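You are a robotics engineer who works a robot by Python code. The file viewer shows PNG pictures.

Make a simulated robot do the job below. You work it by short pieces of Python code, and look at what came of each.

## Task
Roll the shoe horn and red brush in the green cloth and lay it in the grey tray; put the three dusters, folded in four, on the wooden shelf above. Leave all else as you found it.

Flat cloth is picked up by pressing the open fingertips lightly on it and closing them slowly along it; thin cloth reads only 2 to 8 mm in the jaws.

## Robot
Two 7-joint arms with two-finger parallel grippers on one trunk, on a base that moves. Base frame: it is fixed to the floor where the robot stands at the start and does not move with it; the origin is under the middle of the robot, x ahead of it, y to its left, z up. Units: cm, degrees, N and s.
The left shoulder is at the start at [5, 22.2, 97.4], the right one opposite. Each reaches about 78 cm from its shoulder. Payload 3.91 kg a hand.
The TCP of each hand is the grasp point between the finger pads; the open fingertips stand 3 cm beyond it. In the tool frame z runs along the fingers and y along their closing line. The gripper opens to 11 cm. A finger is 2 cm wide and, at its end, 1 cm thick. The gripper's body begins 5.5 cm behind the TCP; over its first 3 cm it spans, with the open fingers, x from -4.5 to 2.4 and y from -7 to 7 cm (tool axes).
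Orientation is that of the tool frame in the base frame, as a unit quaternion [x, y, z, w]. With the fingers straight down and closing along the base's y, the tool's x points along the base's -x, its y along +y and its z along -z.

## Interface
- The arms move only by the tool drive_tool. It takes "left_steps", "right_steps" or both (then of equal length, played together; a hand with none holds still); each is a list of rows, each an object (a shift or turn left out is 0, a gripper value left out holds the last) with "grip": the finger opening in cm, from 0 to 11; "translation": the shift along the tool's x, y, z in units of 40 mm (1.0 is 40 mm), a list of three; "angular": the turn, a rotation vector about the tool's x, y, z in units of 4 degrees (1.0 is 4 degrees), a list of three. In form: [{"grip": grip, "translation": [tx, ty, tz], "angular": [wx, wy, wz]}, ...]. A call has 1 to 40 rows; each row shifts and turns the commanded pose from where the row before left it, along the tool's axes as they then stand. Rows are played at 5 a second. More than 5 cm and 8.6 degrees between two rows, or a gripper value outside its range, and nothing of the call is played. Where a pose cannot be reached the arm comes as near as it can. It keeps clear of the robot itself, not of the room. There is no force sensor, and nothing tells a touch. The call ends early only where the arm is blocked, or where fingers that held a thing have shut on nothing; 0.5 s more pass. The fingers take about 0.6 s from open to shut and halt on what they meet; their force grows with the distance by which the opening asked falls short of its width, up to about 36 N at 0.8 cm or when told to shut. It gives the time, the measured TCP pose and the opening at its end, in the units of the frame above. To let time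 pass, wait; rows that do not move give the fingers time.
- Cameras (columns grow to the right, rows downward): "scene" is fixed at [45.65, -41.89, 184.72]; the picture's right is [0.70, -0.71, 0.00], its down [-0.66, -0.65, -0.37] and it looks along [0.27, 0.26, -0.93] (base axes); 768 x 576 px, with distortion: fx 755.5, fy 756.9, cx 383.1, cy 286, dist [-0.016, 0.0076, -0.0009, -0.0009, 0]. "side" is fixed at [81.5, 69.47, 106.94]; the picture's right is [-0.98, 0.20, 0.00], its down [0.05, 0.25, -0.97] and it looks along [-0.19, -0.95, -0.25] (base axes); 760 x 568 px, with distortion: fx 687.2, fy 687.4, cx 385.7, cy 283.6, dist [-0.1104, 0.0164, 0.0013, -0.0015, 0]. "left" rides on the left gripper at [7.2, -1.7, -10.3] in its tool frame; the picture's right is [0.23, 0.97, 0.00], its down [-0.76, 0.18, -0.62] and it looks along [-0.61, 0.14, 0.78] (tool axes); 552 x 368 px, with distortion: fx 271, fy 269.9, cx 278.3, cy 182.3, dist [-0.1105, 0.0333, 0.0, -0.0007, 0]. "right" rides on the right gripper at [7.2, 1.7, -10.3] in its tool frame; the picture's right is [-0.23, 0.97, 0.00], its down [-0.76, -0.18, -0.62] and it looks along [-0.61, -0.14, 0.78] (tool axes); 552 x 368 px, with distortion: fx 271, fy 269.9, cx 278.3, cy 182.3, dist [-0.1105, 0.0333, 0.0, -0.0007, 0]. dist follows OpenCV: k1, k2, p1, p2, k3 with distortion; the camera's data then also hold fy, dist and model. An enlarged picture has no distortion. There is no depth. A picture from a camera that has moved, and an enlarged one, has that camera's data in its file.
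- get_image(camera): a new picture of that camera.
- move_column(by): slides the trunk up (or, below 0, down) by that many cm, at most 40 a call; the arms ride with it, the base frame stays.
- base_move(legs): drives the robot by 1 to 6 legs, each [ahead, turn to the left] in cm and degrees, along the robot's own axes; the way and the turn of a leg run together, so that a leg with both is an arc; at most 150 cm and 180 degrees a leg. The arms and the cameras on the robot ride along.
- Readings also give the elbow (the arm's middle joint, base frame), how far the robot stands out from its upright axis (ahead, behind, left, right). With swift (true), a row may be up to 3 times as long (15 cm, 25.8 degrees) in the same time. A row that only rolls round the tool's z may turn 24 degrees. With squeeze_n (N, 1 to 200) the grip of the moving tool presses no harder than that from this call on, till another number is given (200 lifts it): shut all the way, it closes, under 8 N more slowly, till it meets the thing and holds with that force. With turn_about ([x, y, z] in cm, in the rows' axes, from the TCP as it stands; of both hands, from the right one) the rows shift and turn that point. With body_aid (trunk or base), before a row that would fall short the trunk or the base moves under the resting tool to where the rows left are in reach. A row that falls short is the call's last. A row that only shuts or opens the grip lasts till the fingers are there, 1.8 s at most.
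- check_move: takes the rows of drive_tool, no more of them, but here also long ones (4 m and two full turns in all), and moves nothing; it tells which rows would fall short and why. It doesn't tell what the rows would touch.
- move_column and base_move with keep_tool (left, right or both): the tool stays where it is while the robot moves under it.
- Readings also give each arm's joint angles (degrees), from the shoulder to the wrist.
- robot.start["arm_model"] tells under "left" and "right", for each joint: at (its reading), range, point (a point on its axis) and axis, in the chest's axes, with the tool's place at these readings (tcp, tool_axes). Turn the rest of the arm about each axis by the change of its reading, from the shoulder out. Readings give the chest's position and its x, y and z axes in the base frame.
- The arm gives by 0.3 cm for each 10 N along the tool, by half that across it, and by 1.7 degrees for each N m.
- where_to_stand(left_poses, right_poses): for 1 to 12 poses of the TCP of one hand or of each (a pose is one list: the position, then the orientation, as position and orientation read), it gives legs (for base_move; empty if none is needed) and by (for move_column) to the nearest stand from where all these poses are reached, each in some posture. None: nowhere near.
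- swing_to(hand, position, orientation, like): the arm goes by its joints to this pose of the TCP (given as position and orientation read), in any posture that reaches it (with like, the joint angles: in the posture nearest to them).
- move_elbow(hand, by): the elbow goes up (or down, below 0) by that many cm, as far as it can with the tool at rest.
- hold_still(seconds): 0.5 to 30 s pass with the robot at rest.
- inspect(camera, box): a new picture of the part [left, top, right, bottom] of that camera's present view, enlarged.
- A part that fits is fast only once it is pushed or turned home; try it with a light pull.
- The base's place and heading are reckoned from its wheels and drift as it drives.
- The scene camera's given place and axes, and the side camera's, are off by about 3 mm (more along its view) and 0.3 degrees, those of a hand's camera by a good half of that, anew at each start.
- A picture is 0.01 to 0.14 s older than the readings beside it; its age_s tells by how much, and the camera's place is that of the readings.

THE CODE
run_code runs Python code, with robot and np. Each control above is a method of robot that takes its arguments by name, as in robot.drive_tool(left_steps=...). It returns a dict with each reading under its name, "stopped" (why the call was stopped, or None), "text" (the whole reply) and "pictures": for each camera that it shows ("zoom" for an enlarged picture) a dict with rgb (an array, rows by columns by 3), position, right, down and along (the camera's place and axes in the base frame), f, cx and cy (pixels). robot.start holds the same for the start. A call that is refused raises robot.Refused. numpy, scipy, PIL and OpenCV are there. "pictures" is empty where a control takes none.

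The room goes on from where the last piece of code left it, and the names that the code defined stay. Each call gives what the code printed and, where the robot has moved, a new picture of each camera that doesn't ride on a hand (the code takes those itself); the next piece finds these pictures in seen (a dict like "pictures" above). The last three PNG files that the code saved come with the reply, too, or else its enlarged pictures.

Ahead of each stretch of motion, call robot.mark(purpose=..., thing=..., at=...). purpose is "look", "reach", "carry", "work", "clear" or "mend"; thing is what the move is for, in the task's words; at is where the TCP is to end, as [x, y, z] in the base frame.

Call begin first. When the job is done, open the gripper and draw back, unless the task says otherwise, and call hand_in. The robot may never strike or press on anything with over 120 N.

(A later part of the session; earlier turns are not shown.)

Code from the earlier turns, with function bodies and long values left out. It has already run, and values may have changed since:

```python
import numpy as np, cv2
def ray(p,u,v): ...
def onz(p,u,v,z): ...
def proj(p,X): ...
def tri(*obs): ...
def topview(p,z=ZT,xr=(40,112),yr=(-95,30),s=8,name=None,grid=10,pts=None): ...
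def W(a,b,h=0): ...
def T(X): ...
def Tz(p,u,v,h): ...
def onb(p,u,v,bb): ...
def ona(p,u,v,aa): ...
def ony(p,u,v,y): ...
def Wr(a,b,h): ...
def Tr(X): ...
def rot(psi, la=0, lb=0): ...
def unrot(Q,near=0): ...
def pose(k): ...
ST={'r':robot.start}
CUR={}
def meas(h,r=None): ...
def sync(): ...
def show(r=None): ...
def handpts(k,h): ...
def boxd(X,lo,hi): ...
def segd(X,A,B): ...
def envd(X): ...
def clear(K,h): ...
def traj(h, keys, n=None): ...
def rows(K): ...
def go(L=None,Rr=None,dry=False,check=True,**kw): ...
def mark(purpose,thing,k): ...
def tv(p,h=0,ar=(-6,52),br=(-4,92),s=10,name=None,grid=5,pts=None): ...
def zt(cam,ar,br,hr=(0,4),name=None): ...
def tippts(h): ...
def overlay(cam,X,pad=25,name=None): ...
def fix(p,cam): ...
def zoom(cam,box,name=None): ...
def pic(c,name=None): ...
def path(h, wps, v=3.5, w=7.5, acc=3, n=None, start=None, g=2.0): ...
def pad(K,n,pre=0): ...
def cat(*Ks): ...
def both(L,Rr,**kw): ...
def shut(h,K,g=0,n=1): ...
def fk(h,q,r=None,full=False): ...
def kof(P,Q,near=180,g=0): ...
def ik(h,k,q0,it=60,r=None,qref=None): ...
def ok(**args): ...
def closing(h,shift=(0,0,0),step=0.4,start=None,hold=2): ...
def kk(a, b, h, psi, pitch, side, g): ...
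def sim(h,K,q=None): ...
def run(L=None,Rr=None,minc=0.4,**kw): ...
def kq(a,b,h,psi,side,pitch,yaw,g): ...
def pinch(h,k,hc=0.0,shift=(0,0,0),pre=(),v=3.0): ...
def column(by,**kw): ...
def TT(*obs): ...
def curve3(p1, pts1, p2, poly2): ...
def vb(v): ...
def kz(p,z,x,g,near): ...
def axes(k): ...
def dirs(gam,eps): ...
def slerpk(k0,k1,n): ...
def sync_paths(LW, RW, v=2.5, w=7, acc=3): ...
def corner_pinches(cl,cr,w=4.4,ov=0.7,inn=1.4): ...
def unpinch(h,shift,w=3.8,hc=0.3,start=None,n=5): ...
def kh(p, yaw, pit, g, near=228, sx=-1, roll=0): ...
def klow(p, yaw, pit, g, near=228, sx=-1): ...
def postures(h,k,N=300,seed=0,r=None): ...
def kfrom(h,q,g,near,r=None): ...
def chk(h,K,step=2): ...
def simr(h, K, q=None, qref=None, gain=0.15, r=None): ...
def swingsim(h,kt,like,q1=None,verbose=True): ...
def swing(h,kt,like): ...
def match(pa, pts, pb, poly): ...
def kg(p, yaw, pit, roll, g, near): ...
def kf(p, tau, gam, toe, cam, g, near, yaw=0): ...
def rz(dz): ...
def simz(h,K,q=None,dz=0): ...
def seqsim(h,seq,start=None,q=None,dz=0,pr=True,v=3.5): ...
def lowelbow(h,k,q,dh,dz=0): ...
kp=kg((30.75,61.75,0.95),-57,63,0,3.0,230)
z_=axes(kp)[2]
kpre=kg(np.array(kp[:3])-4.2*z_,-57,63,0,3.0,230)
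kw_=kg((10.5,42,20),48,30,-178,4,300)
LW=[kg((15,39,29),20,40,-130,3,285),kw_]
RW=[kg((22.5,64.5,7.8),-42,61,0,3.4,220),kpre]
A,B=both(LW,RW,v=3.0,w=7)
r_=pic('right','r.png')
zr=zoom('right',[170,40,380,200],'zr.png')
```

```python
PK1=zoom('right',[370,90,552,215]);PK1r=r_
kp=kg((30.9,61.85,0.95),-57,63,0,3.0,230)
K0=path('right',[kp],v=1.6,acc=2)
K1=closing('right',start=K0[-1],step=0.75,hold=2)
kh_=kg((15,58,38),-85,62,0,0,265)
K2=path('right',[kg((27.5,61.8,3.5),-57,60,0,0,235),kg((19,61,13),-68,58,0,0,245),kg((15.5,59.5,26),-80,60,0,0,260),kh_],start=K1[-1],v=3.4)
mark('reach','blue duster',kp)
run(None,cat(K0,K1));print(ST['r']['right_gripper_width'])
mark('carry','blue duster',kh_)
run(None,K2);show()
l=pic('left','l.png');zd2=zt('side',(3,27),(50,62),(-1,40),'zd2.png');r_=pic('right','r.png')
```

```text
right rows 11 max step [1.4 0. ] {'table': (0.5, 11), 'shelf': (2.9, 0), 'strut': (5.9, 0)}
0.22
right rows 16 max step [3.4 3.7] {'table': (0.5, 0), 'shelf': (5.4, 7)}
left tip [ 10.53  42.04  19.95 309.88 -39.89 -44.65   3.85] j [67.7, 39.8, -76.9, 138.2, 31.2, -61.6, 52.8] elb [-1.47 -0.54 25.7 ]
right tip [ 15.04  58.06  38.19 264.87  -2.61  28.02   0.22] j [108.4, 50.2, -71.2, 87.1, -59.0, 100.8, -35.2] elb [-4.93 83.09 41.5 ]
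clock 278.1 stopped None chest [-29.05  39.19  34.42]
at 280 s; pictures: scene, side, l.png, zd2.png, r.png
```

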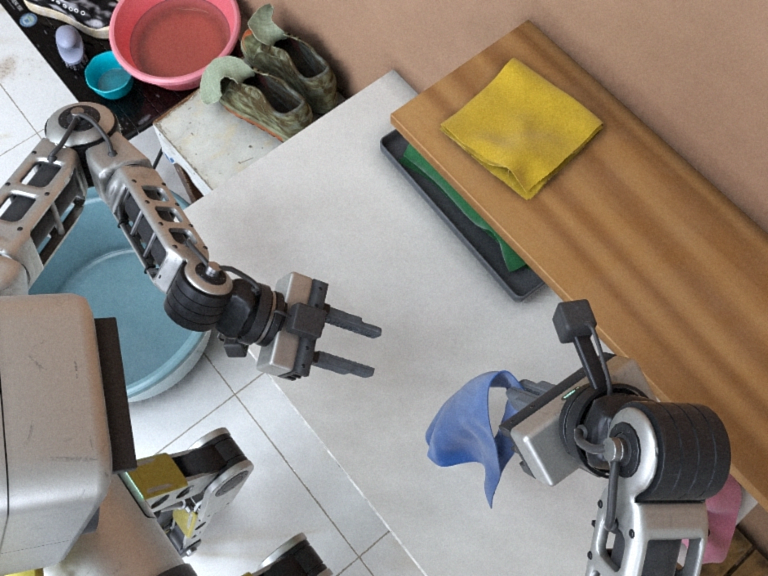

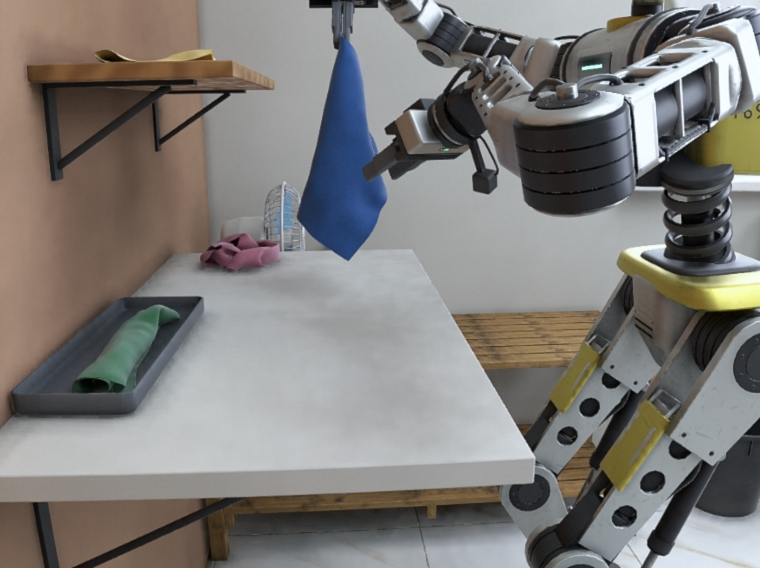

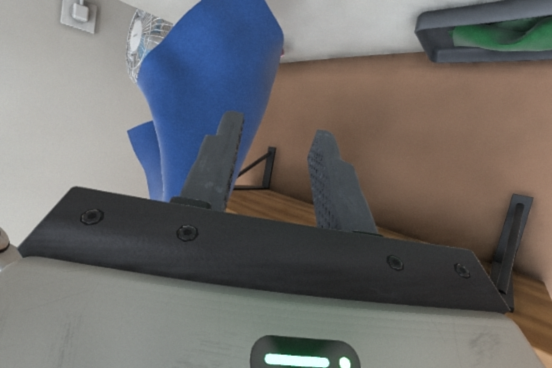

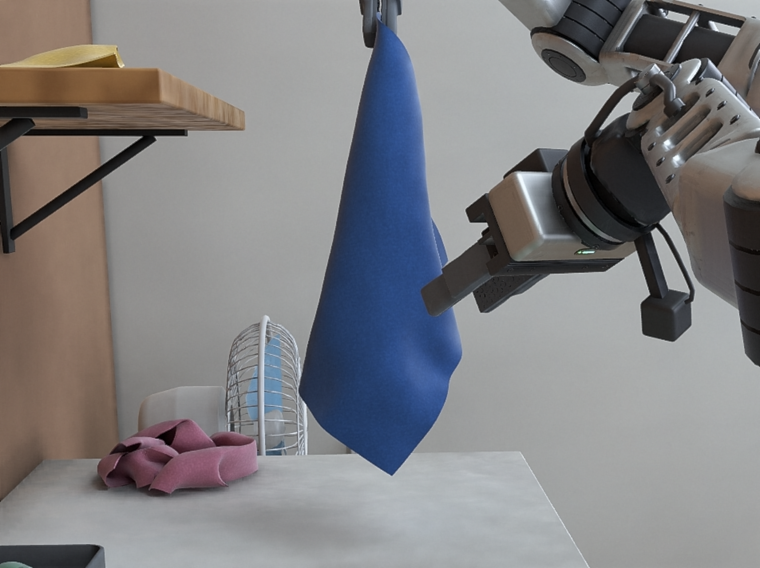

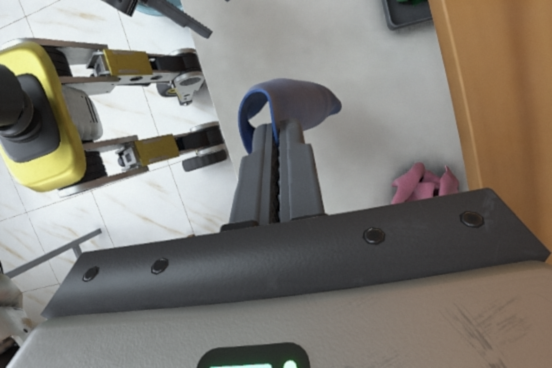

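```python
zs2=zoom('scene',[410,355,590,520],'zs2.png');zr=zoom('right',[220,60,360,170],'zr.png');zl=zoom('left',[100,0,330,210],'zl.png')
print(np.round(onb(zd2,391,475,53),1),np.round(onb(zd2,300,392,55),1),np.round(onb(zd2,462,355,55),1),np.round(onb(zd2,446,262,62),1))
```

```text
[14.8 53.   5.5] [21.7 55.  11.8] [ 9.1 55.  14.5] [ 9.8 62.  21.2]
at 281 s; pictures: zs2.png, zr.png, zl.png
```

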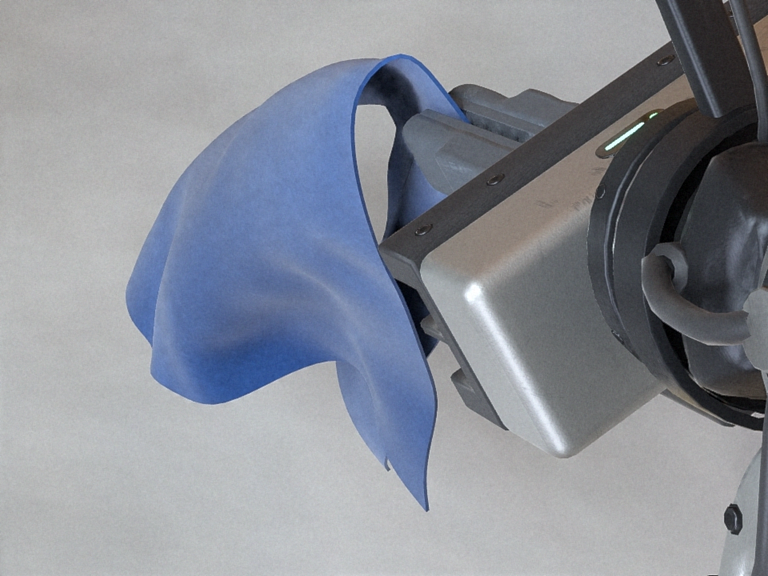

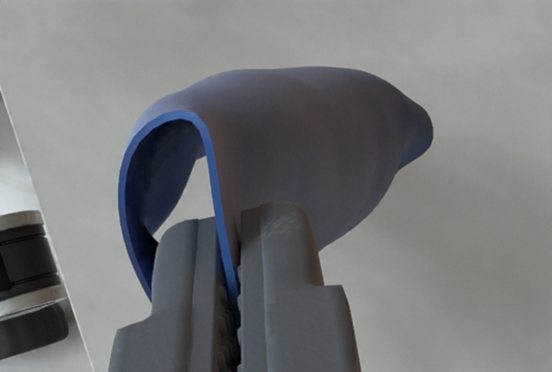

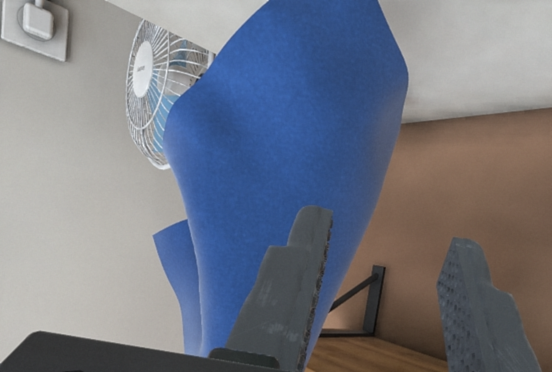

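```python
print('B',TT((zs2,427,510),(zl,153,237)))
hem=[(455,105),(425,68),(400,55),(370,72),(354,110),(356,180),(378,250),(410,320),(436,395),(430,450),(427,510)]
print(np.round(match(zl,[(165,270),(178,300),(183,330)],zs2,hem),1))
print(np.round(match(zr,[(215,170),(180,115),(135,140),(120,200),(135,260)],zs2,hem),1))
print('lower hem',np.round(match(zl,[(170,228),(186,220)],zs2,[(427,510),(405,485),(388,458),(385,470),(352,420),(335,362)]),1))
print('C',TT((zs2,151,372),(zd2,391,475)),'flutes',TT((zl,408,72),(zd2,300,392)),TT((zl,165,130),(zd2,462,355)))
```

```text
B (array([11.36, 65.06, 21.43]), [0.01, 0.01])
[[12.  64.  23.5  0. ]
 [12.6 63.  25.5  0. ]
 [12.8 62.2 27.4  0. ]]
[[15.2 56.8 40.1  0. ]
 [15.  55.9 40.3  0. ]
 [14.6 56.3 42.1  0. ]
 [14.4 57.1 43.   0. ]
 [14.3 57.8 43.   0. ]]
lower hem [[11.7 63.1 20.6  0. ]
 [11.8 61.2 19.9  0. ]]
C (array([12.35, 55.13,  4.61]), [2.41, 2.41]) flutes (array([20.93, 52.07, 10.51]), [1.88, 1.88]) (array([ 8.89, 58.07, 14.8 ]), [0.67, 0.67])
at 281 s; pictures: none, as the robot has not moved
```

```python
kh_=kg((19,52.5,36.5),5,62,22,0,150);print(np.round(kh_,1))
K=path('right',[kg((17,56,37.3),-40,62,8,0,210),kh_],v=2,w=7.5)
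print(np.round(sim('right',K)[::3]))
go(None,K,dry=True)
```

```text
[ 19.   52.5  36.5 153.  -27.9  -2.4   0. ]
[[108.  50. -71.  87. -59. 101. -35.   0.  -5.  83.  41.  14.  68.  57.]
 [110.  51. -73.  91. -62.  97. -24.   0.  -5.  84.  42.  13.  68.  57.]
 [112.  52. -75.  98. -68.  92.  -1.   0.  -6.  84.  42.  10.  65.  57.]
 [115.  51. -79. 102. -74.  89.  23.   0.  -6.  83.  43.   9.  63.  57.]
 [118.  47. -82. 103. -79.  89.  48.   0.  -5.  82.  45.   9.  60.  57.]
 [121.  42. -86. 103. -84.  92.  72.   0.  -4.  80.  47.   8.  55.  56.]
 [122.  36. -89. 101. -86.  95.  91.   0.  -3.  77.  48.   9.  52.  56.]]
right rows 19 max step [0.6 7. ] {}
every row is in reach
at 281 s; pictures: scene, side
```

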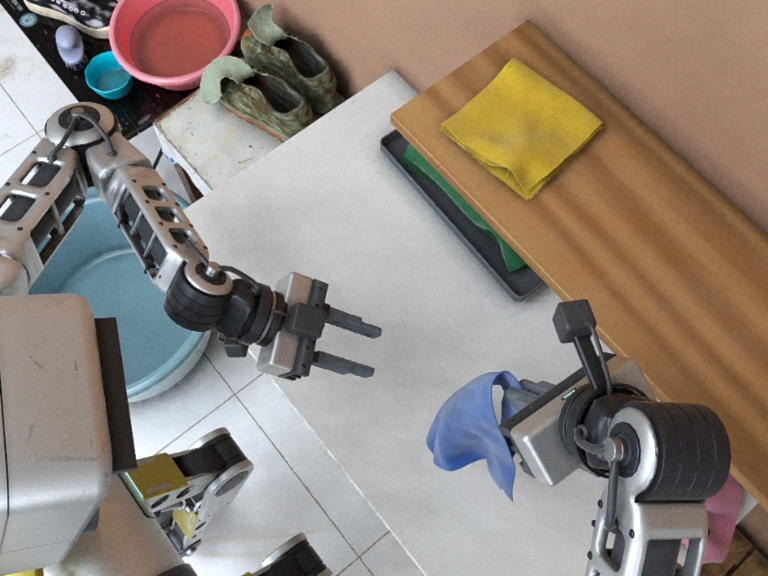

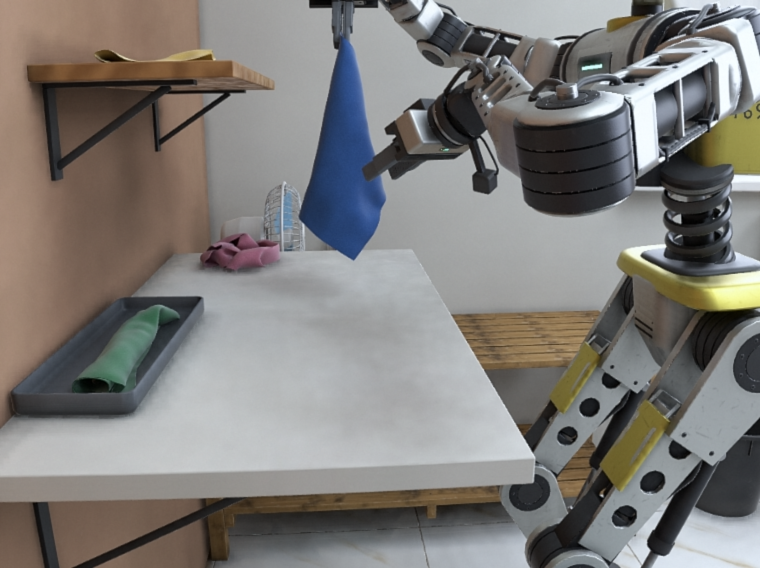

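```python
mark('work','blue duster',kh_)
run(None,pad(K,len(K)+3));show()
l=pic('left','l.png');zd2=zt('side',(6,30),(42,58),(0,40),'zd2.png');zs2=zoom('scene',[380,280,600,445],'zs2.png')
```

```text
right rows 23 max step [0.6 7. ] {}
left tip [ 10.53  42.04  19.95 309.88 -39.89 -44.65   3.85] j [67.6, 39.8, -76.9, 138.2, 31.2, -61.5, 52.8] elb [-1.47 -0.54 25.7 ]
right tip [ 19.07  52.47  36.63 152.92 -28.25  -2.54   0.22] j [122.8, 35.0, -89.4, 100.8, -86.7, 94.7, 92.1] elb [-2.71 76.9  48.3 ]
clock 285.6 stopped None chest [-29.05  39.18  34.46]
at 286 s; pictures: scene, side, l.png, zd2.png, zs2.png
```

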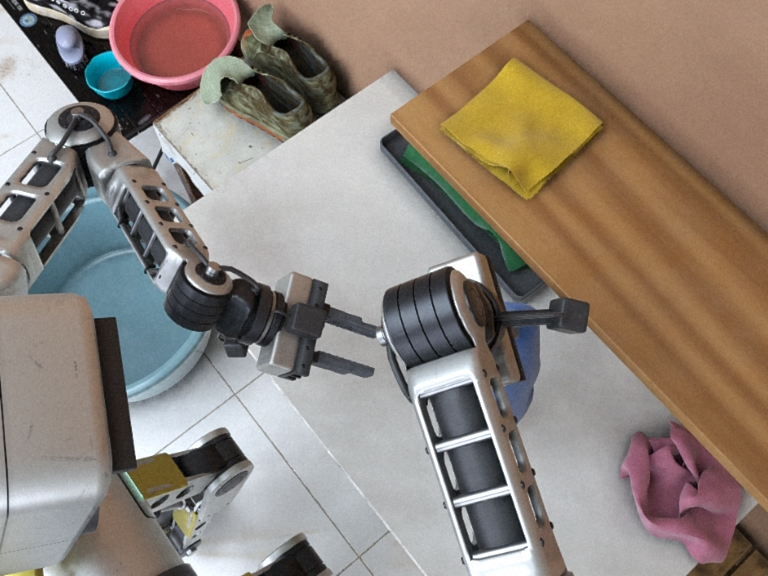

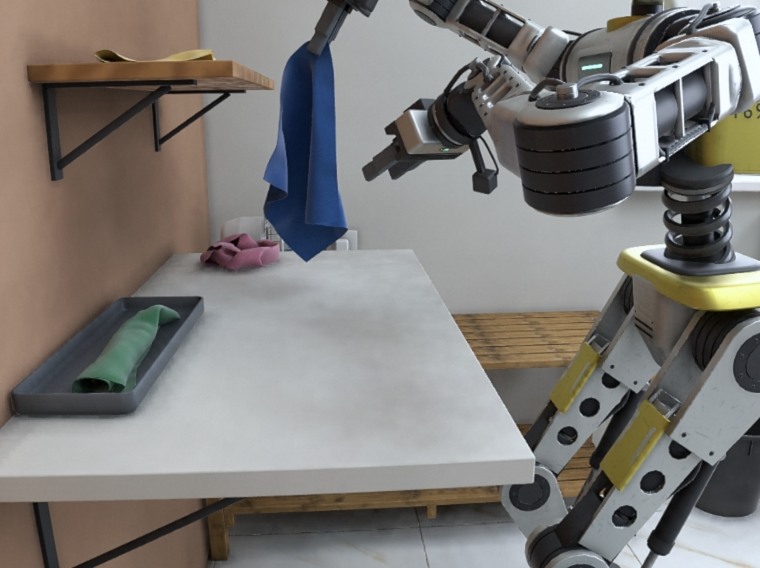

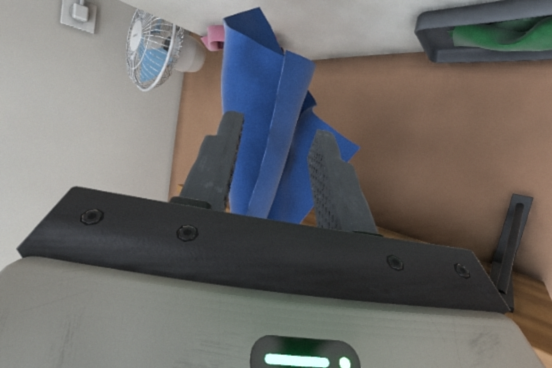

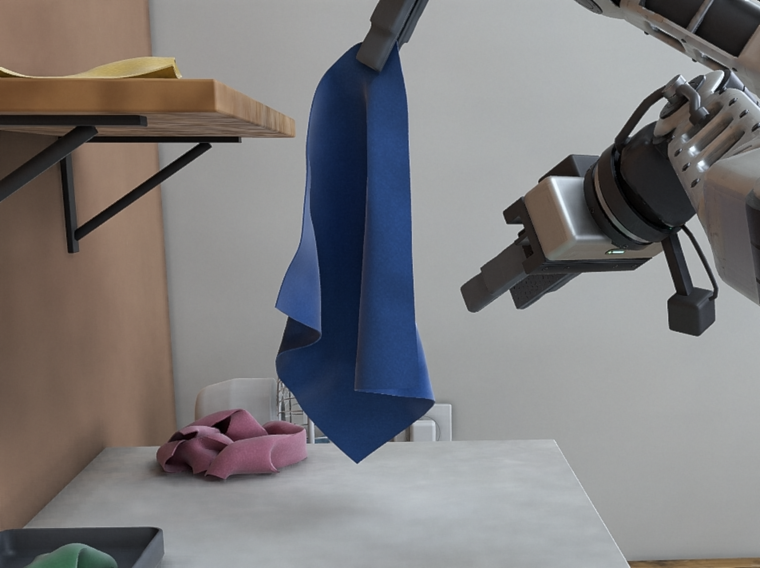

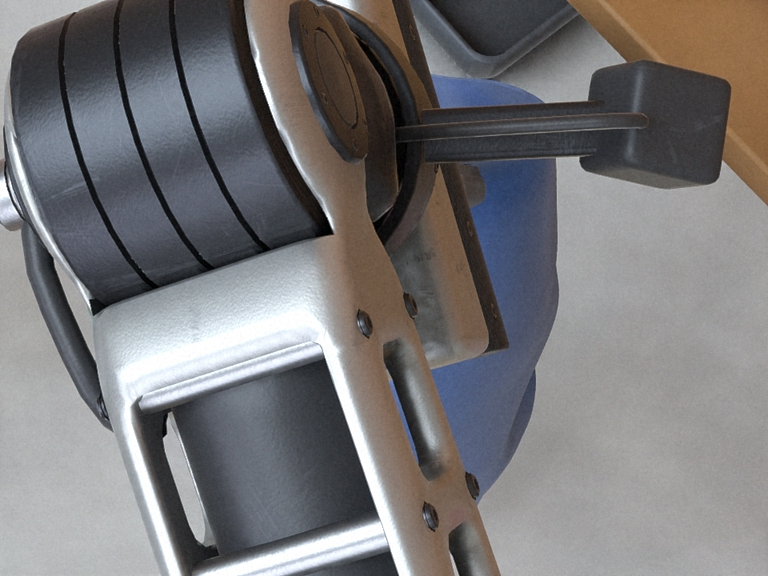

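```python
zl=zoom('left',[200,0,400,230],'zl.png');zd2=zoom('side',[235,130,375,270],'zd2.png');r_=pic('right','r.png')
```

```text
at 286 s; pictures: zl.png, zd2.png, r.png
```

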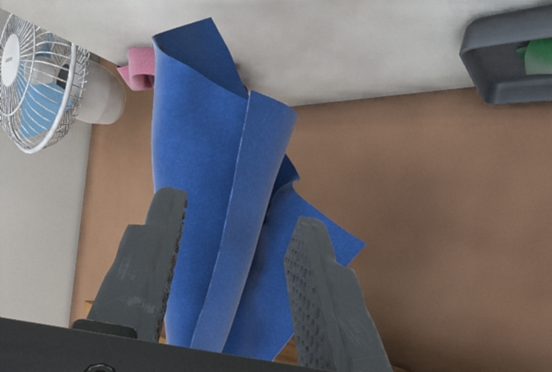

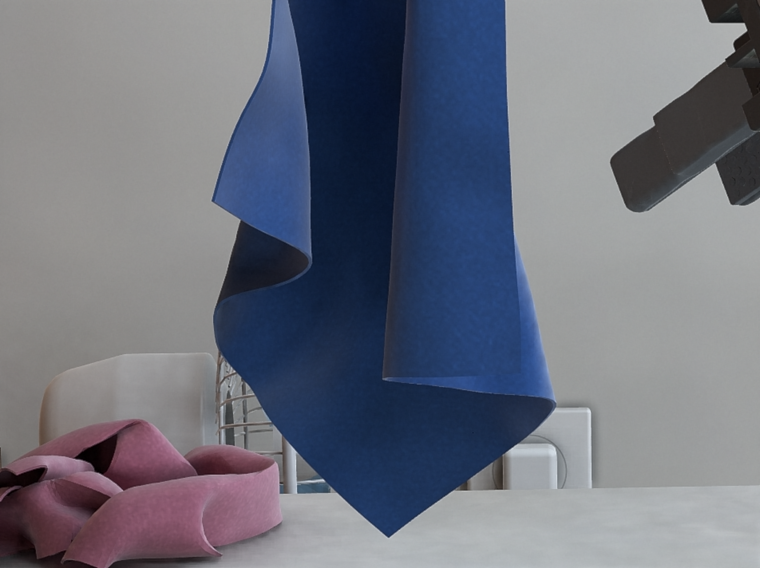

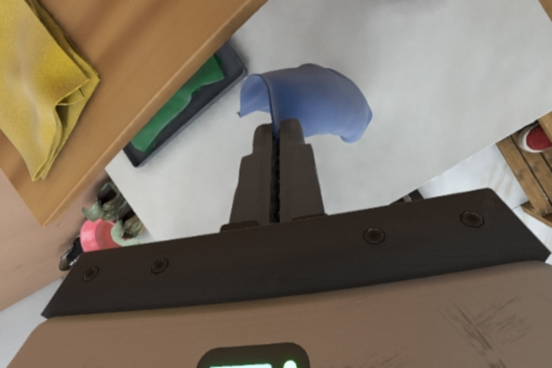

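```python
print('B',TT((zd2,212,202),(zl,366,245)),TT((zd2,212,202),(r_,237,113)))
print('D',TT((zd2,520,376),(zl,248,92)),'Dflute',TT((zd2,384,378),(zl,295,112)),'C',TT((zd2,388,537),(zl,211,18)))
print('hem AB',np.round(match(zd2,[(222,165),(238,120),(262,70),(272,20)],zl,[(366,245),(350,262),(320,300),(293,335),(278,358)]),1))
print('hem BC',np.round(match(zd2,[(240,218),(270,235),(298,250),(310,262)],zl,[(366,245),(335,222),(305,200),(293,188),(299,178)]),1))
```

```text
B (array([26.41, 44.59, 19.23]), [0.06, 0.06]) (array([26.35, 45.04, 19.1 ]), [0.1, 0.1])
D (array([15.97, 48.01, 12.52]), [0.08, 0.08]) Dflute (array([20.83, 48.42, 12.18]), [0.19, 0.19]) C (array([21.25, 58.42,  4.16]), [0.02, 0.02])
hem AB [[26.1 45.2 20.4  0. ]
 [25.5 45.7 21.8  0. ]
 [24.7 46.2 23.5  0. ]
 [24.3 47.  25.2  0. ]]
hem BC [[25.6 45.9 18.5  0. ]
 [24.7 47.2 17.7  0. ]
 [23.8 48.2 17.1  0. ]
 [23.4 48.9 16.6  0. ]]
at 286 s; pictures: none, as the robot has not moved
```

```python
kh_=kg((20,56.5,36.5),-66,62,22,0,220);print(np.round(kh_,1))
K=path('right',[kh_],v=2,w=7.0,acc=4)
print(np.round(sim('right',K)[-1]))
mark('work','blue duster',kh_)
run(None,pad(K,len(K)+4));show()
zl=zoom('left',[170,0,400,230],'zl.png');zd2=zoom('side',[265,130,405,270],'zd2.png');r_=pic('right','r.png')
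```

```text
[ 20.   56.5  36.5 224.  -11.4  25.6   0. ]
[109.  47. -77.  86. -67.  92.   2.   0.  -4.  82.  42.  16.  66.  56.]
right rows 21 max step [0.5 6. ] {}
left tip [ 10.53  42.04  19.95 309.88 -39.89 -44.65   3.85] j [67.7, 39.8, -76.9, 138.2, 31.3, -61.6, 52.8] elb [-1.47 -0.54 25.7 ]
right tip [ 20.07  56.54  36.66 223.74 -11.46  25.43   0.22] j [109.8, 46.9, -77.0, 85.6, -66.9, 91.8, 2.3] elb [-3.86 81.86 42.2 ]
clock 290.1 stopped None chest [-29.05  39.19  34.41]
at 291 s; pictures: scene, side, zl.png, zd2.png, r.png
```

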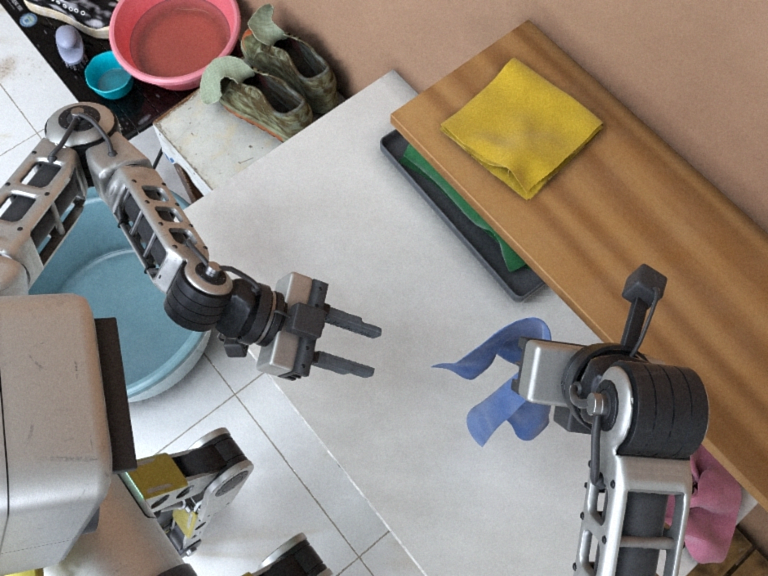

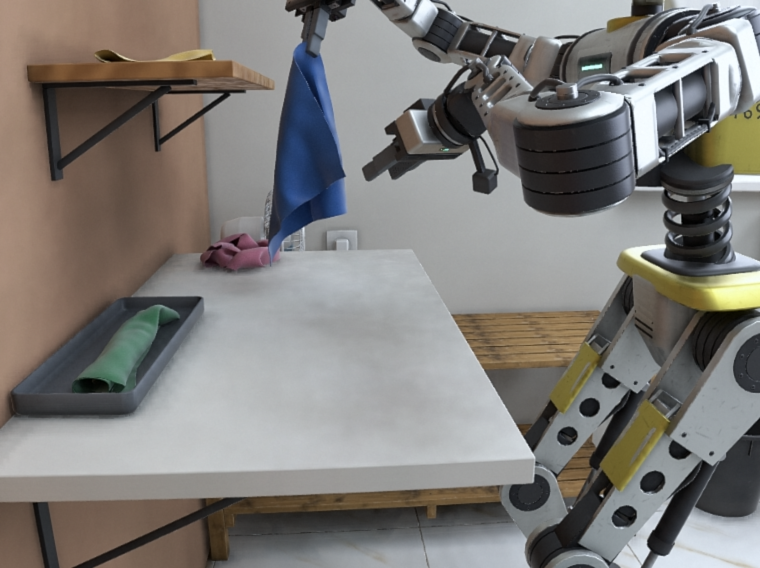

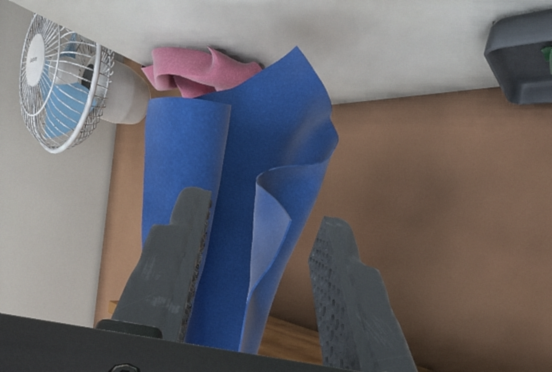

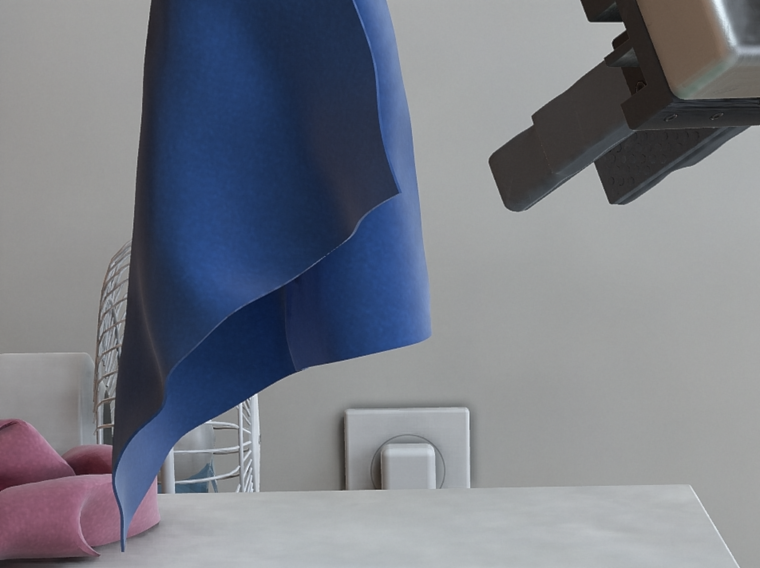

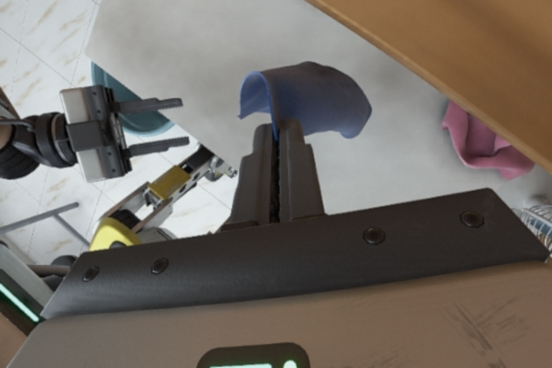

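```python
zs2=zoom('scene',[410,310,530,400],'zs2.png');zl=zoom('left',[220,60,340,200],'zl.png');zd2=zoom('side',[300,130,380,210],'zd2.png')
```

```text
at 292 s; pictures: zs2.png, zl.png, zd2.png
```

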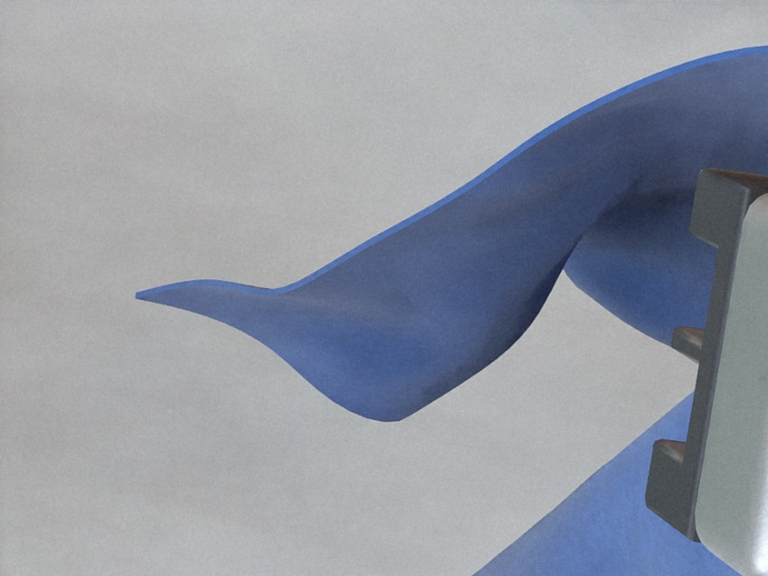

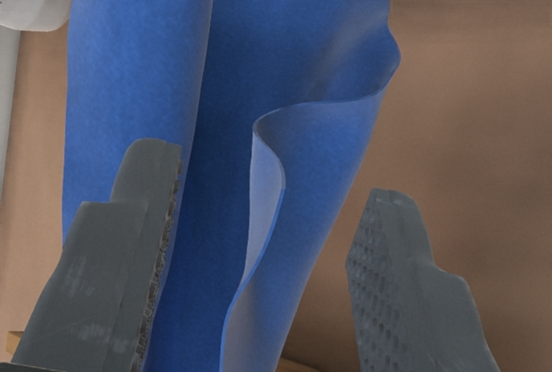

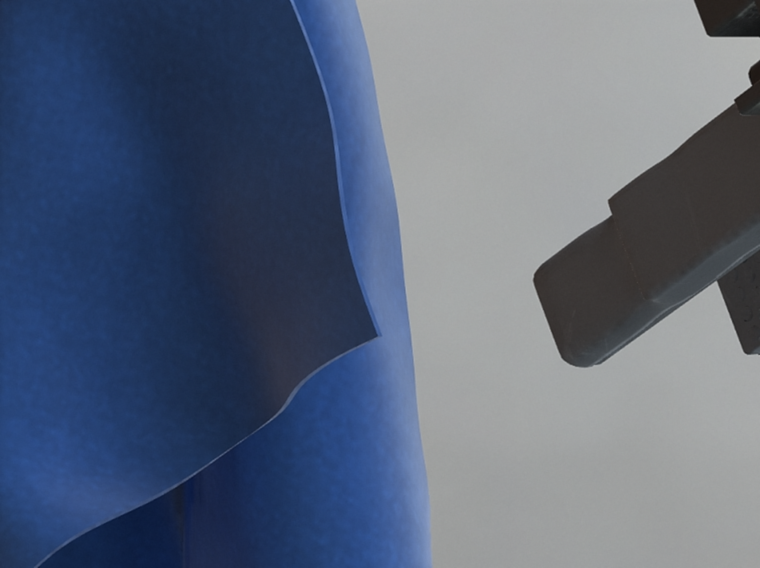

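```python
print('B',TT((zd2,379,336),(zs2,136,296),(zl,283,188)),TT((zd2,379,336),(zs2,136,296)))
print('AB',np.round(match(zd2,[(365,295),(348,240),(338,170),(328,100),(310,45)],zs2,[(136,296),(200,281),(280,290),(370,243),(470,185),(570,118)]),2))
print('BC',np.round(match(zd2,[(345,352),(305,378),(285,408),(240,440)],zs2,[(136,296),(220,322),(270,350),(330,400),(392,421),(450,392)]),2))
```

```text
B (array([15.76, 46.46, 19.14]), [0.04, 0.05, 0.01]) (array([15.76, 46.47, 19.15]), [0.04, 0.04])
AB [[16.06 46.87 19.94  0.  ]
 [16.38 47.35 21.    0.  ]
 [16.55 48.12 22.34  0.  ]
 [16.71 48.87 23.69  0.  ]
 [17.06 49.18 24.78  0.  ]]
BC [[16.48 47.44 18.74  0.  ]
 [17.3  48.91 18.06  0.  ]
 [17.73 50.08 17.31  0.  ]
 [18.69 51.01 16.54  0.  ]]
at 292 s; pictures: none, as the robot has not moved
```

```python
kB=kg((17.35,49.15,20.0),47,7,-180,3.4,310)
K0=path('left',[kg((13.6,45.1,20.4),47,11,-180,3.8,310),kg((17.35,49.15,20.0),47,7,-180,3.4,310)[:7]+(1.4,)],v=2.2,w=6,acc=2)
print(np.round(sim('left',K0)[::2]))
K1=closing('left',start=K0[-1],step=0.9,hold=2)
mark('reach','blue duster',kB)
run(cat(K0,K1));show()
zl=zoom('left',[170,30,400,230],'zl.png');zd2=zoom('side',[290,120,400,220],'zd2.png')
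```

```text
[[ 68.  40. -77. 138.  31. -62.  53.   0.  -1.  -1.  26.  -2.  28.  31.]
 [ 62.  40. -77. 138.  19. -57.  56.   0.  -2.  -0.  23.  -2.  28.  29.]
 [ 53.  37. -75. 133.   2. -48.  61.   0.  -4.   1.  20.  -2.  29.  25.]
 [ 51.  33. -75. 128.  -4. -45.  62.   0.  -3.   2.  19.  -0.  30.  24.]
 [ 51.  29. -74. 122.  -6. -42.  62.   0.  -3.   4.  18.   2.  32.  23.]
 [ 51.  27. -74. 119.  -6. -41.  62.   0.  -2.   5.  18.   2.  33.  23.]]
left rows 16 max step [1.3 6.2] {}
left tip [ 17.37  49.23  19.97 312.69 -56.47 -60.83   0.2 ] j [50.6, 27.0, -74.1, 118.8, -6.3, -40.7, 61.6] elb [-2.43  5.21 17.5 ]
right tip [ 20.07  56.54  36.65 223.74 -11.46  25.43   0.22] j [109.7, 46.9, -77.0, 85.8, -66.9, 91.7, 2.3] elb [-3.86 81.86 42.3 ]
clock 296.4 stopped None chest [-29.05  39.19  34.5 ]
at 296 s; pictures: scene, side, zl.png, zd2.png
```

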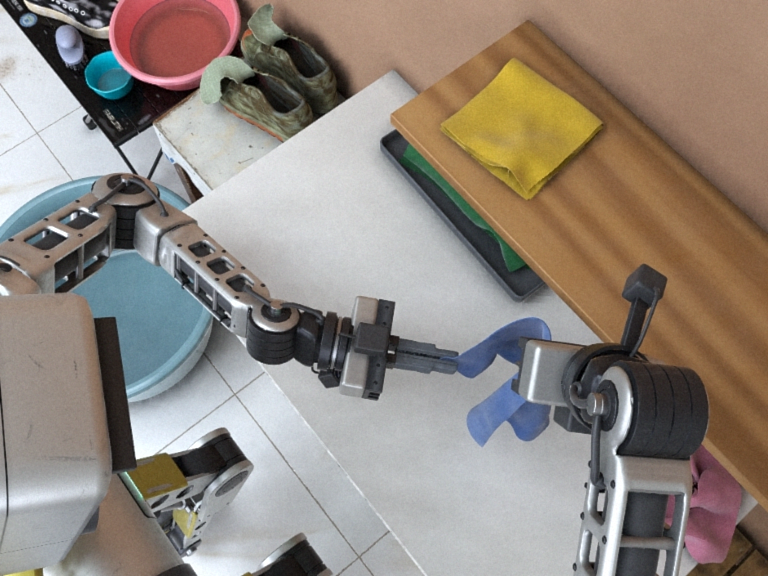

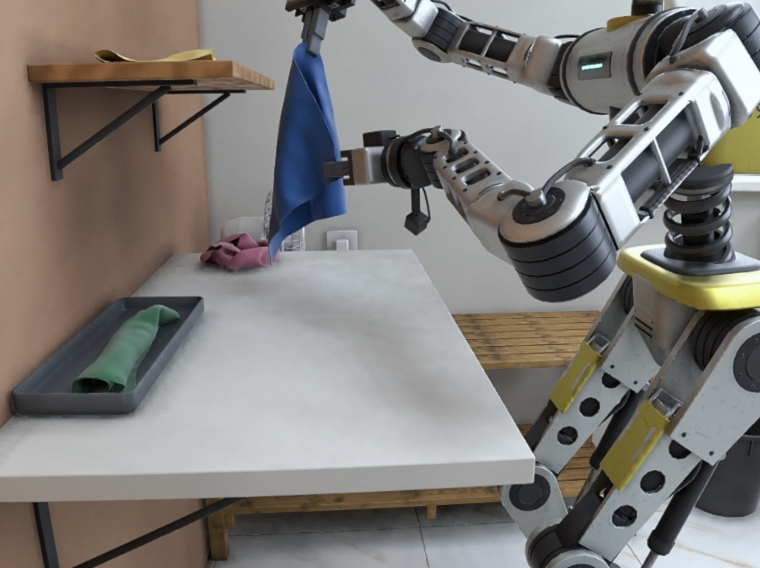

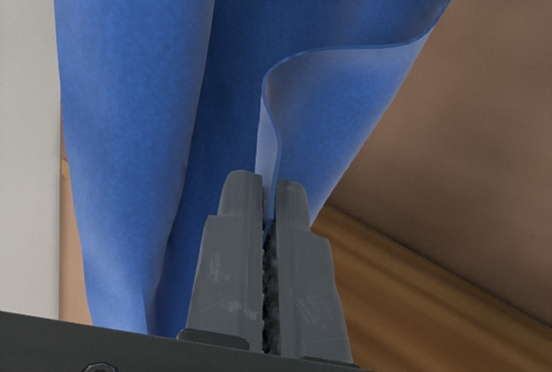

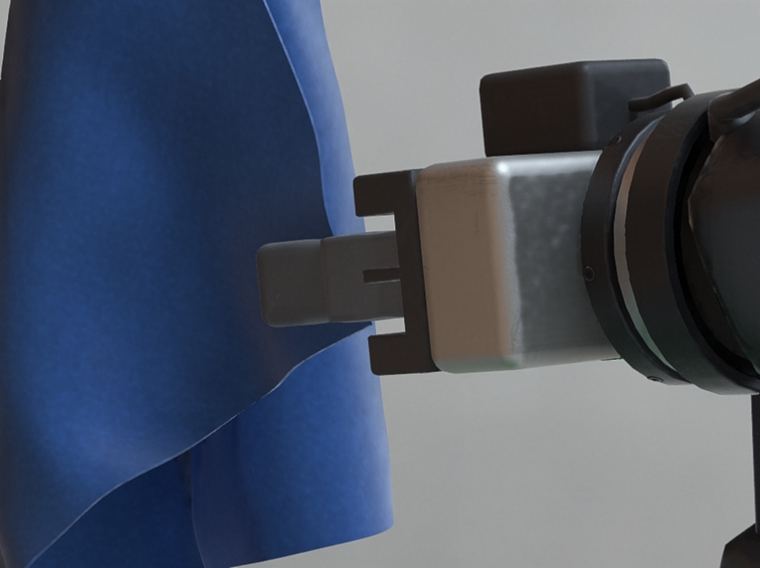

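```python
LW=[kg((17.5,48.5,30),48,25,-165,0,305),kf((18.5,53,40),48,25,1,-1,0,285,yaw=14),kf((21,59.8,43),62,25,1,-1,0,275,yaw=5)]
RW=[kf((19,65,39.5),20,25,-1,1,0,245,yaw=10),kf((18.8,73.5,42),42,25,-1,1,0,265),kf((21,80.8,43),56,25,-1,1,0,275)]
print(np.round(LW,0),np.round(RW,0))
A,B=sync_paths(LW,RW,v=3.0,w=7)
print('spacing',np.round(np.linalg.norm(A[:,:3]-B[:,:3],axis=1),1))
print(np.round(sim('left',A)[::3]));print(np.round(sim('right',B)[::3]))
go(A,B,dry=True)
```

```text
[[ 18.  48.  30. 297. -43. -48.   0.]
 [ 18.  53.  40. 245. -37. -38.   0.]
 [ 21.  60.  43. 250. -54. -35.   0.]] [[ 19.  65.  40. 264. -23.  22.   0.]
 [ 19.  74.  42. 280. -39.  27.   0.]
 [ 21.  81.  43. 283. -52.  29.   0.]]
spacing [18.3 18.2 18.1 17.9 17.9 18.  18.1 18.4 18.8 19.2 19.6 19.7 19.8 19.9 19.9 19.9 20.1 20.4 20.8 20.9 21.  21.  21. ]
[[ 50.  27. -74. 119.  -6. -41.  62.   0.  -2.   5.  18.   2.  33.  23.]
 [ 59.  28. -75. 121.   6. -46.  59.   0.  -0.   5.  21.   3.  33.  27.]
 [ 75.  28. -77. 122.  27. -53.  51.   0.   2.   5.  28.   4.  33.  34.]
 [ 88.  27. -77. 119.  45. -57.  39.   0.   4.   5.  34.   4.  34.  40.]
 [100.  24. -79. 113.  60. -58.  17.   0.   4.   7.  40.   5.  35.  45.]
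 [109.  19. -81. 104.  73. -59. -10.   0.   3.   9.  44.   6.  38.  50.]
 [114.  11. -81.  93.  79. -63. -23.   0.   3.  13.  47.   6.  41.  54.]
 [119.  -2. -86.  84.  62. -62. -10.   0.   2.  20.  49.   4.  48.  53.]]
[[109.  47. -77.  86. -67.  91.   2.   0.  -4.  82.  42.  16.  66.  56.]
 [110.  50. -76.  88. -69.  93.  -9.   0.  -5.  83.  42.  15.  67.  57.]
 [111.  54. -73.  90. -71.  94. -30.   0.  -7.  85.  42.  13.  70.  58.]
 [111.  59. -71.  92. -73.  94. -46.   0.  -9.  86.  41.  11.  73.  58.]
 [110.  64. -69.  93. -74.  92. -56.   0. -11.  87.  40.   9.  76.  58.]
 [109.  69. -67.  94. -73.  88. -65.   0. -13.  89.  39.   7.  79.  58.]
 [107.  76. -66.  94. -72.  82. -76.   0. -16.  90.  38.   5.  84.  57.]
 [103.  81. -65.  88. -69.  72. -92.   0. -18.  91.  37.   4.  90.  54.]]
left rows 22 max step [2.5 8.3] {}
right rows 22 max step [2.4 7.3] {}
hands gap 16.2 5
every row is in reach
at 296 s; pictures: scene, side
```

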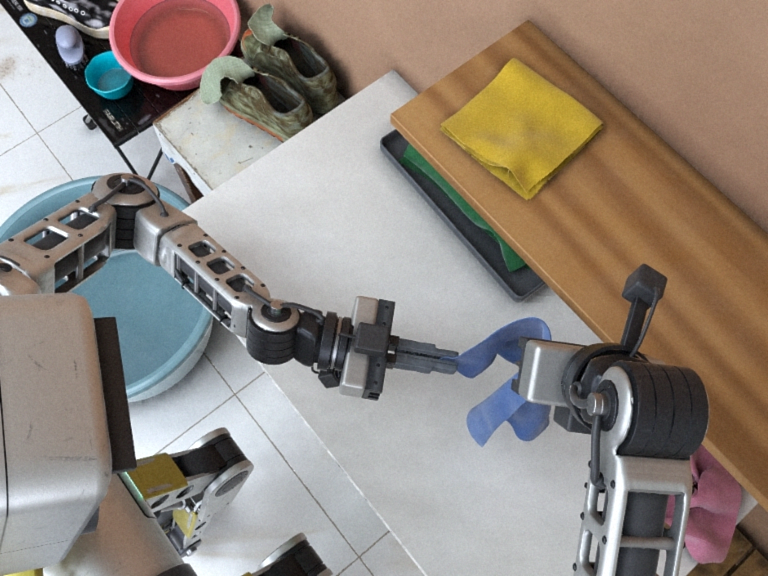

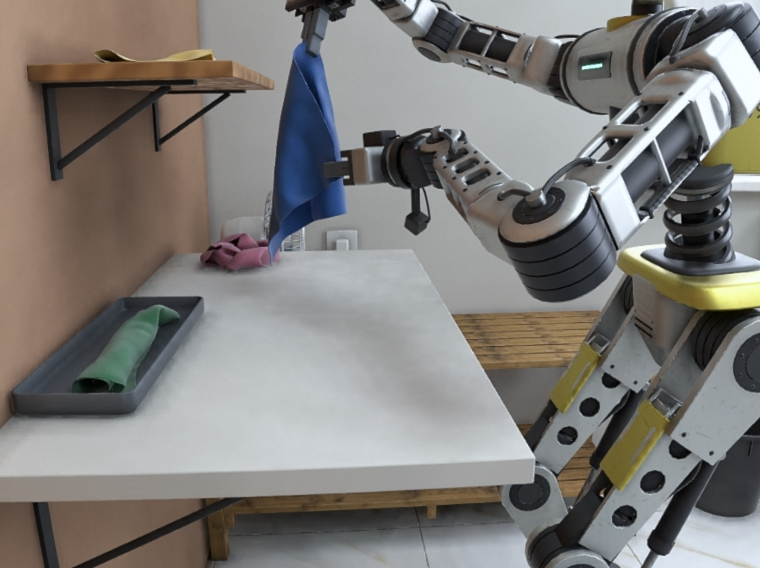

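```python
mark('carry','blue duster',A[-1])
run(A,B);show()
l=pic('left','l.png');zd2=zt('side',(12,32),(56,84),(14,46),'zd2.png');r_=pic('right','r.png')
```

```text
left rows 22 max step [2.5 8.3] {}
right rows 22 max step [2.4 7.3] {}
hands gap 16.2 5
left tip [ 20.97  59.91  43.01 249.8  -54.64 -35.45   0.2 ] j [118.9, -2.8, -86.3, 83.7, 60.2, -61.8, -8.0] elb [ 1.82 20.42 48.8 ]
right tip [ 21.06  80.82  43.18 283.13 -52.13  28.99   0.22] j [101.2, 81.4, -62.9, 87.5, -69.3, 71.7, -92.8] elb [-18.27  90.55  36.5 ]
clock 301.2 stopped None chest [-29.04  39.18  34.41]
at 302 s; pictures: scene, side, l.png, zd2.png, r.png
```

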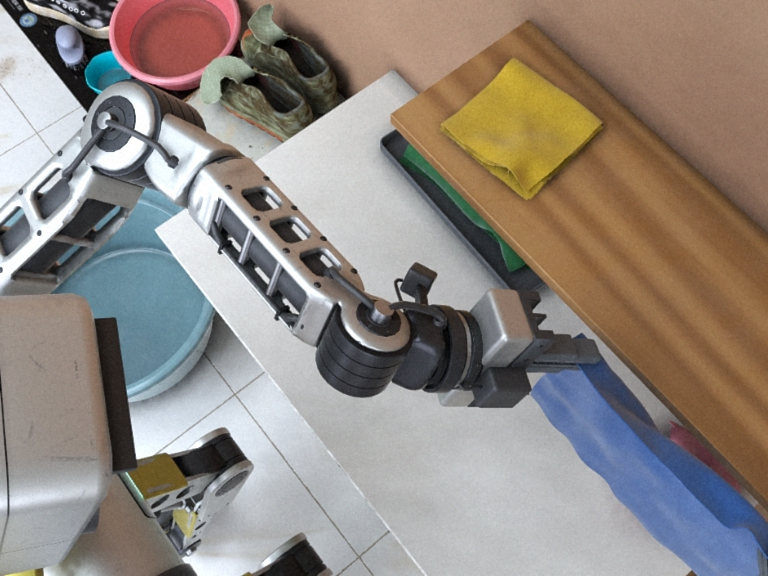

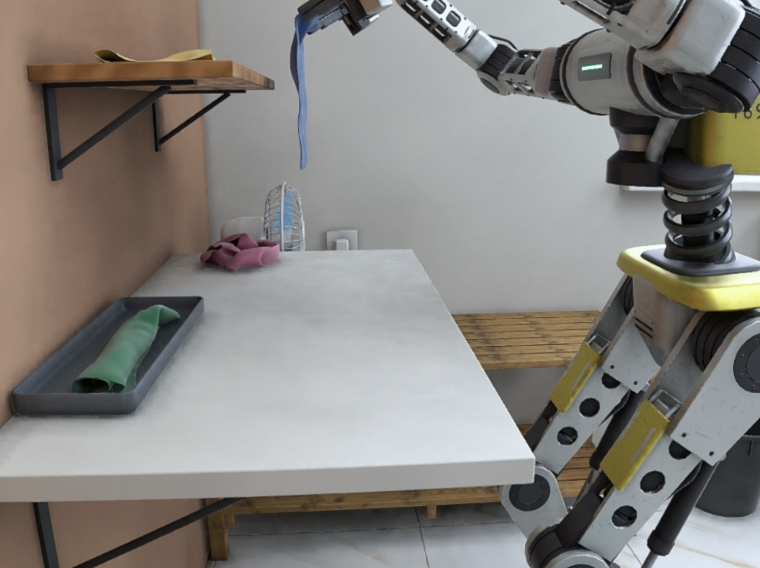

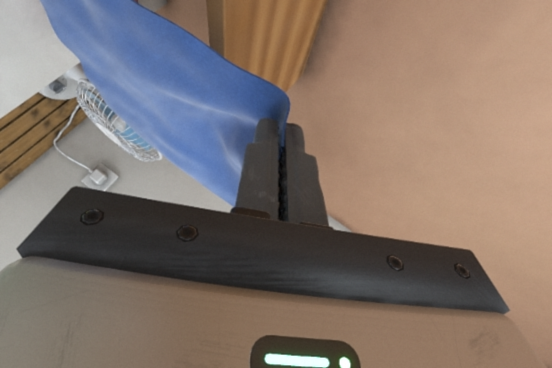

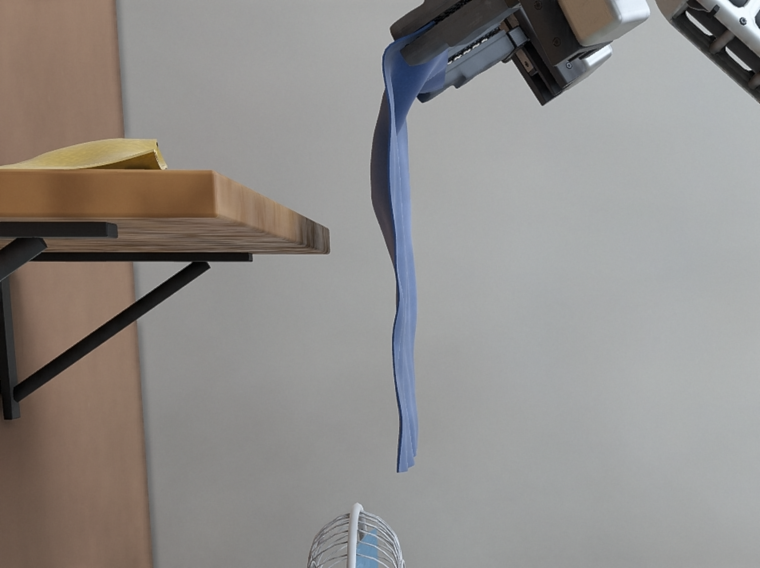

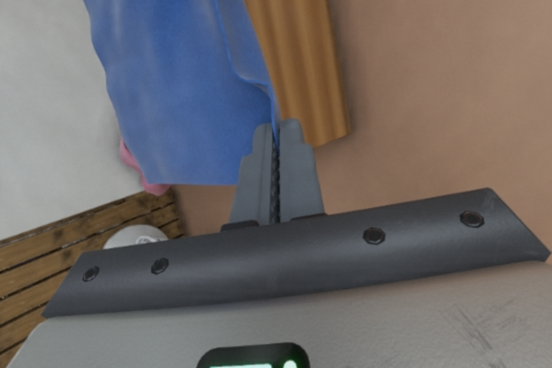

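```python
s_=pic('scene')
print('bottom left',TT((s_,531,392),(zd2,398,472)),'bottom right',TT((r_,141,181),(zd2,413,461)))
print('shelf corner top',Tz(r_,351,133,33.7),'TT',TT((r_,351,133),(zd2,329,229)),' lower',Tz(r_,288,149,32), 'ona',ona(r_,288,149,27.2))
zr=zoom('right',[170,0,400,170],'zr.png');zs2=zoom('scene',[520,330,768,576],'zs2.png')
```

```text
bottom left (array([21.95, 57.28, 19.32]), [0.02, 0.02]) bottom right (array([22.27, 83.57, 17.85]), [0.36, 0.36])
shelf corner top [50.07 84.38 33.7 ] TT (array([29.36, 82.67, 38.14]), [4.89, 4.89])  lower [35.49 83.7  32.  ] ona [27.2  82.51 38.67]
at 303 s; pictures: zr.png, zs2.png
```

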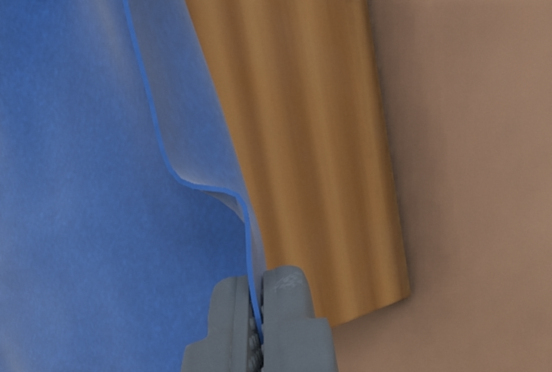

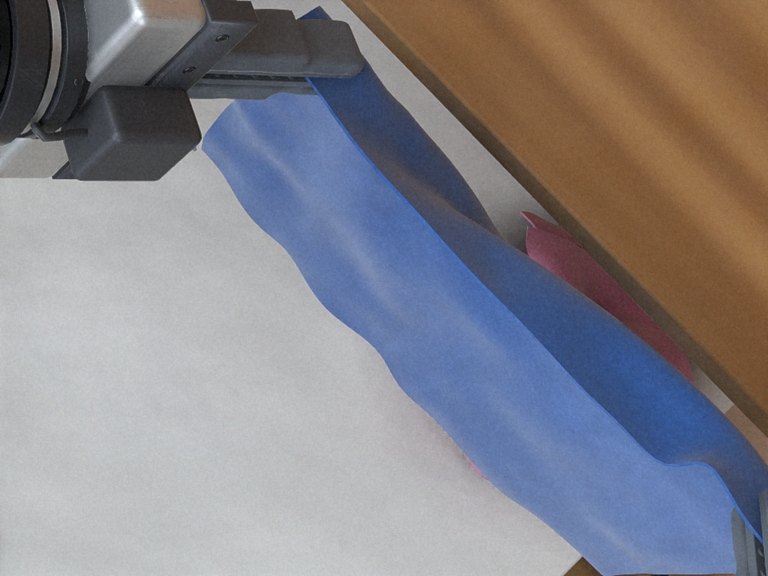

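```python
for uv in [(409,297),(370,311),(332,326)]: print(np.round(Tz(zr,*uv,33.7),2))
print('front edge',[np.round(Tz(zr,*uv,33.7),2) for uv in [(187,0),(215,90),(243,180)]],'back',[np.round(Tz(zr,*uv,33.7),2) for uv in [(370,0),(390,150)]])
z4=zoom('side',[215,55,295,115],'z4.png')
for a_ in (21,21.5,22): print(np.round(ona(r_,141,181,a_),1))
print(T(r_['position']))
```

```text
[49.9  84.45 33.7 ]
[43.58 84.33 33.7 ]
[38.56 84.32 33.7 ]
front edge [array([31.51, 67.15, 33.7 ]), array([32.15, 71.03, 33.7 ]), array([32.85, 75.33, 33.7 ])] back [array([50.79, 63.4 , 33.7 ]), array([50.42, 73.51, 33.7 ])]
[21.  83.1 22.2]
[21.5 83.3 20.9]
[22.  83.4 19.6]
[ 9.28 79.95 53.08]
at 303 s; pictures: z4.png
```

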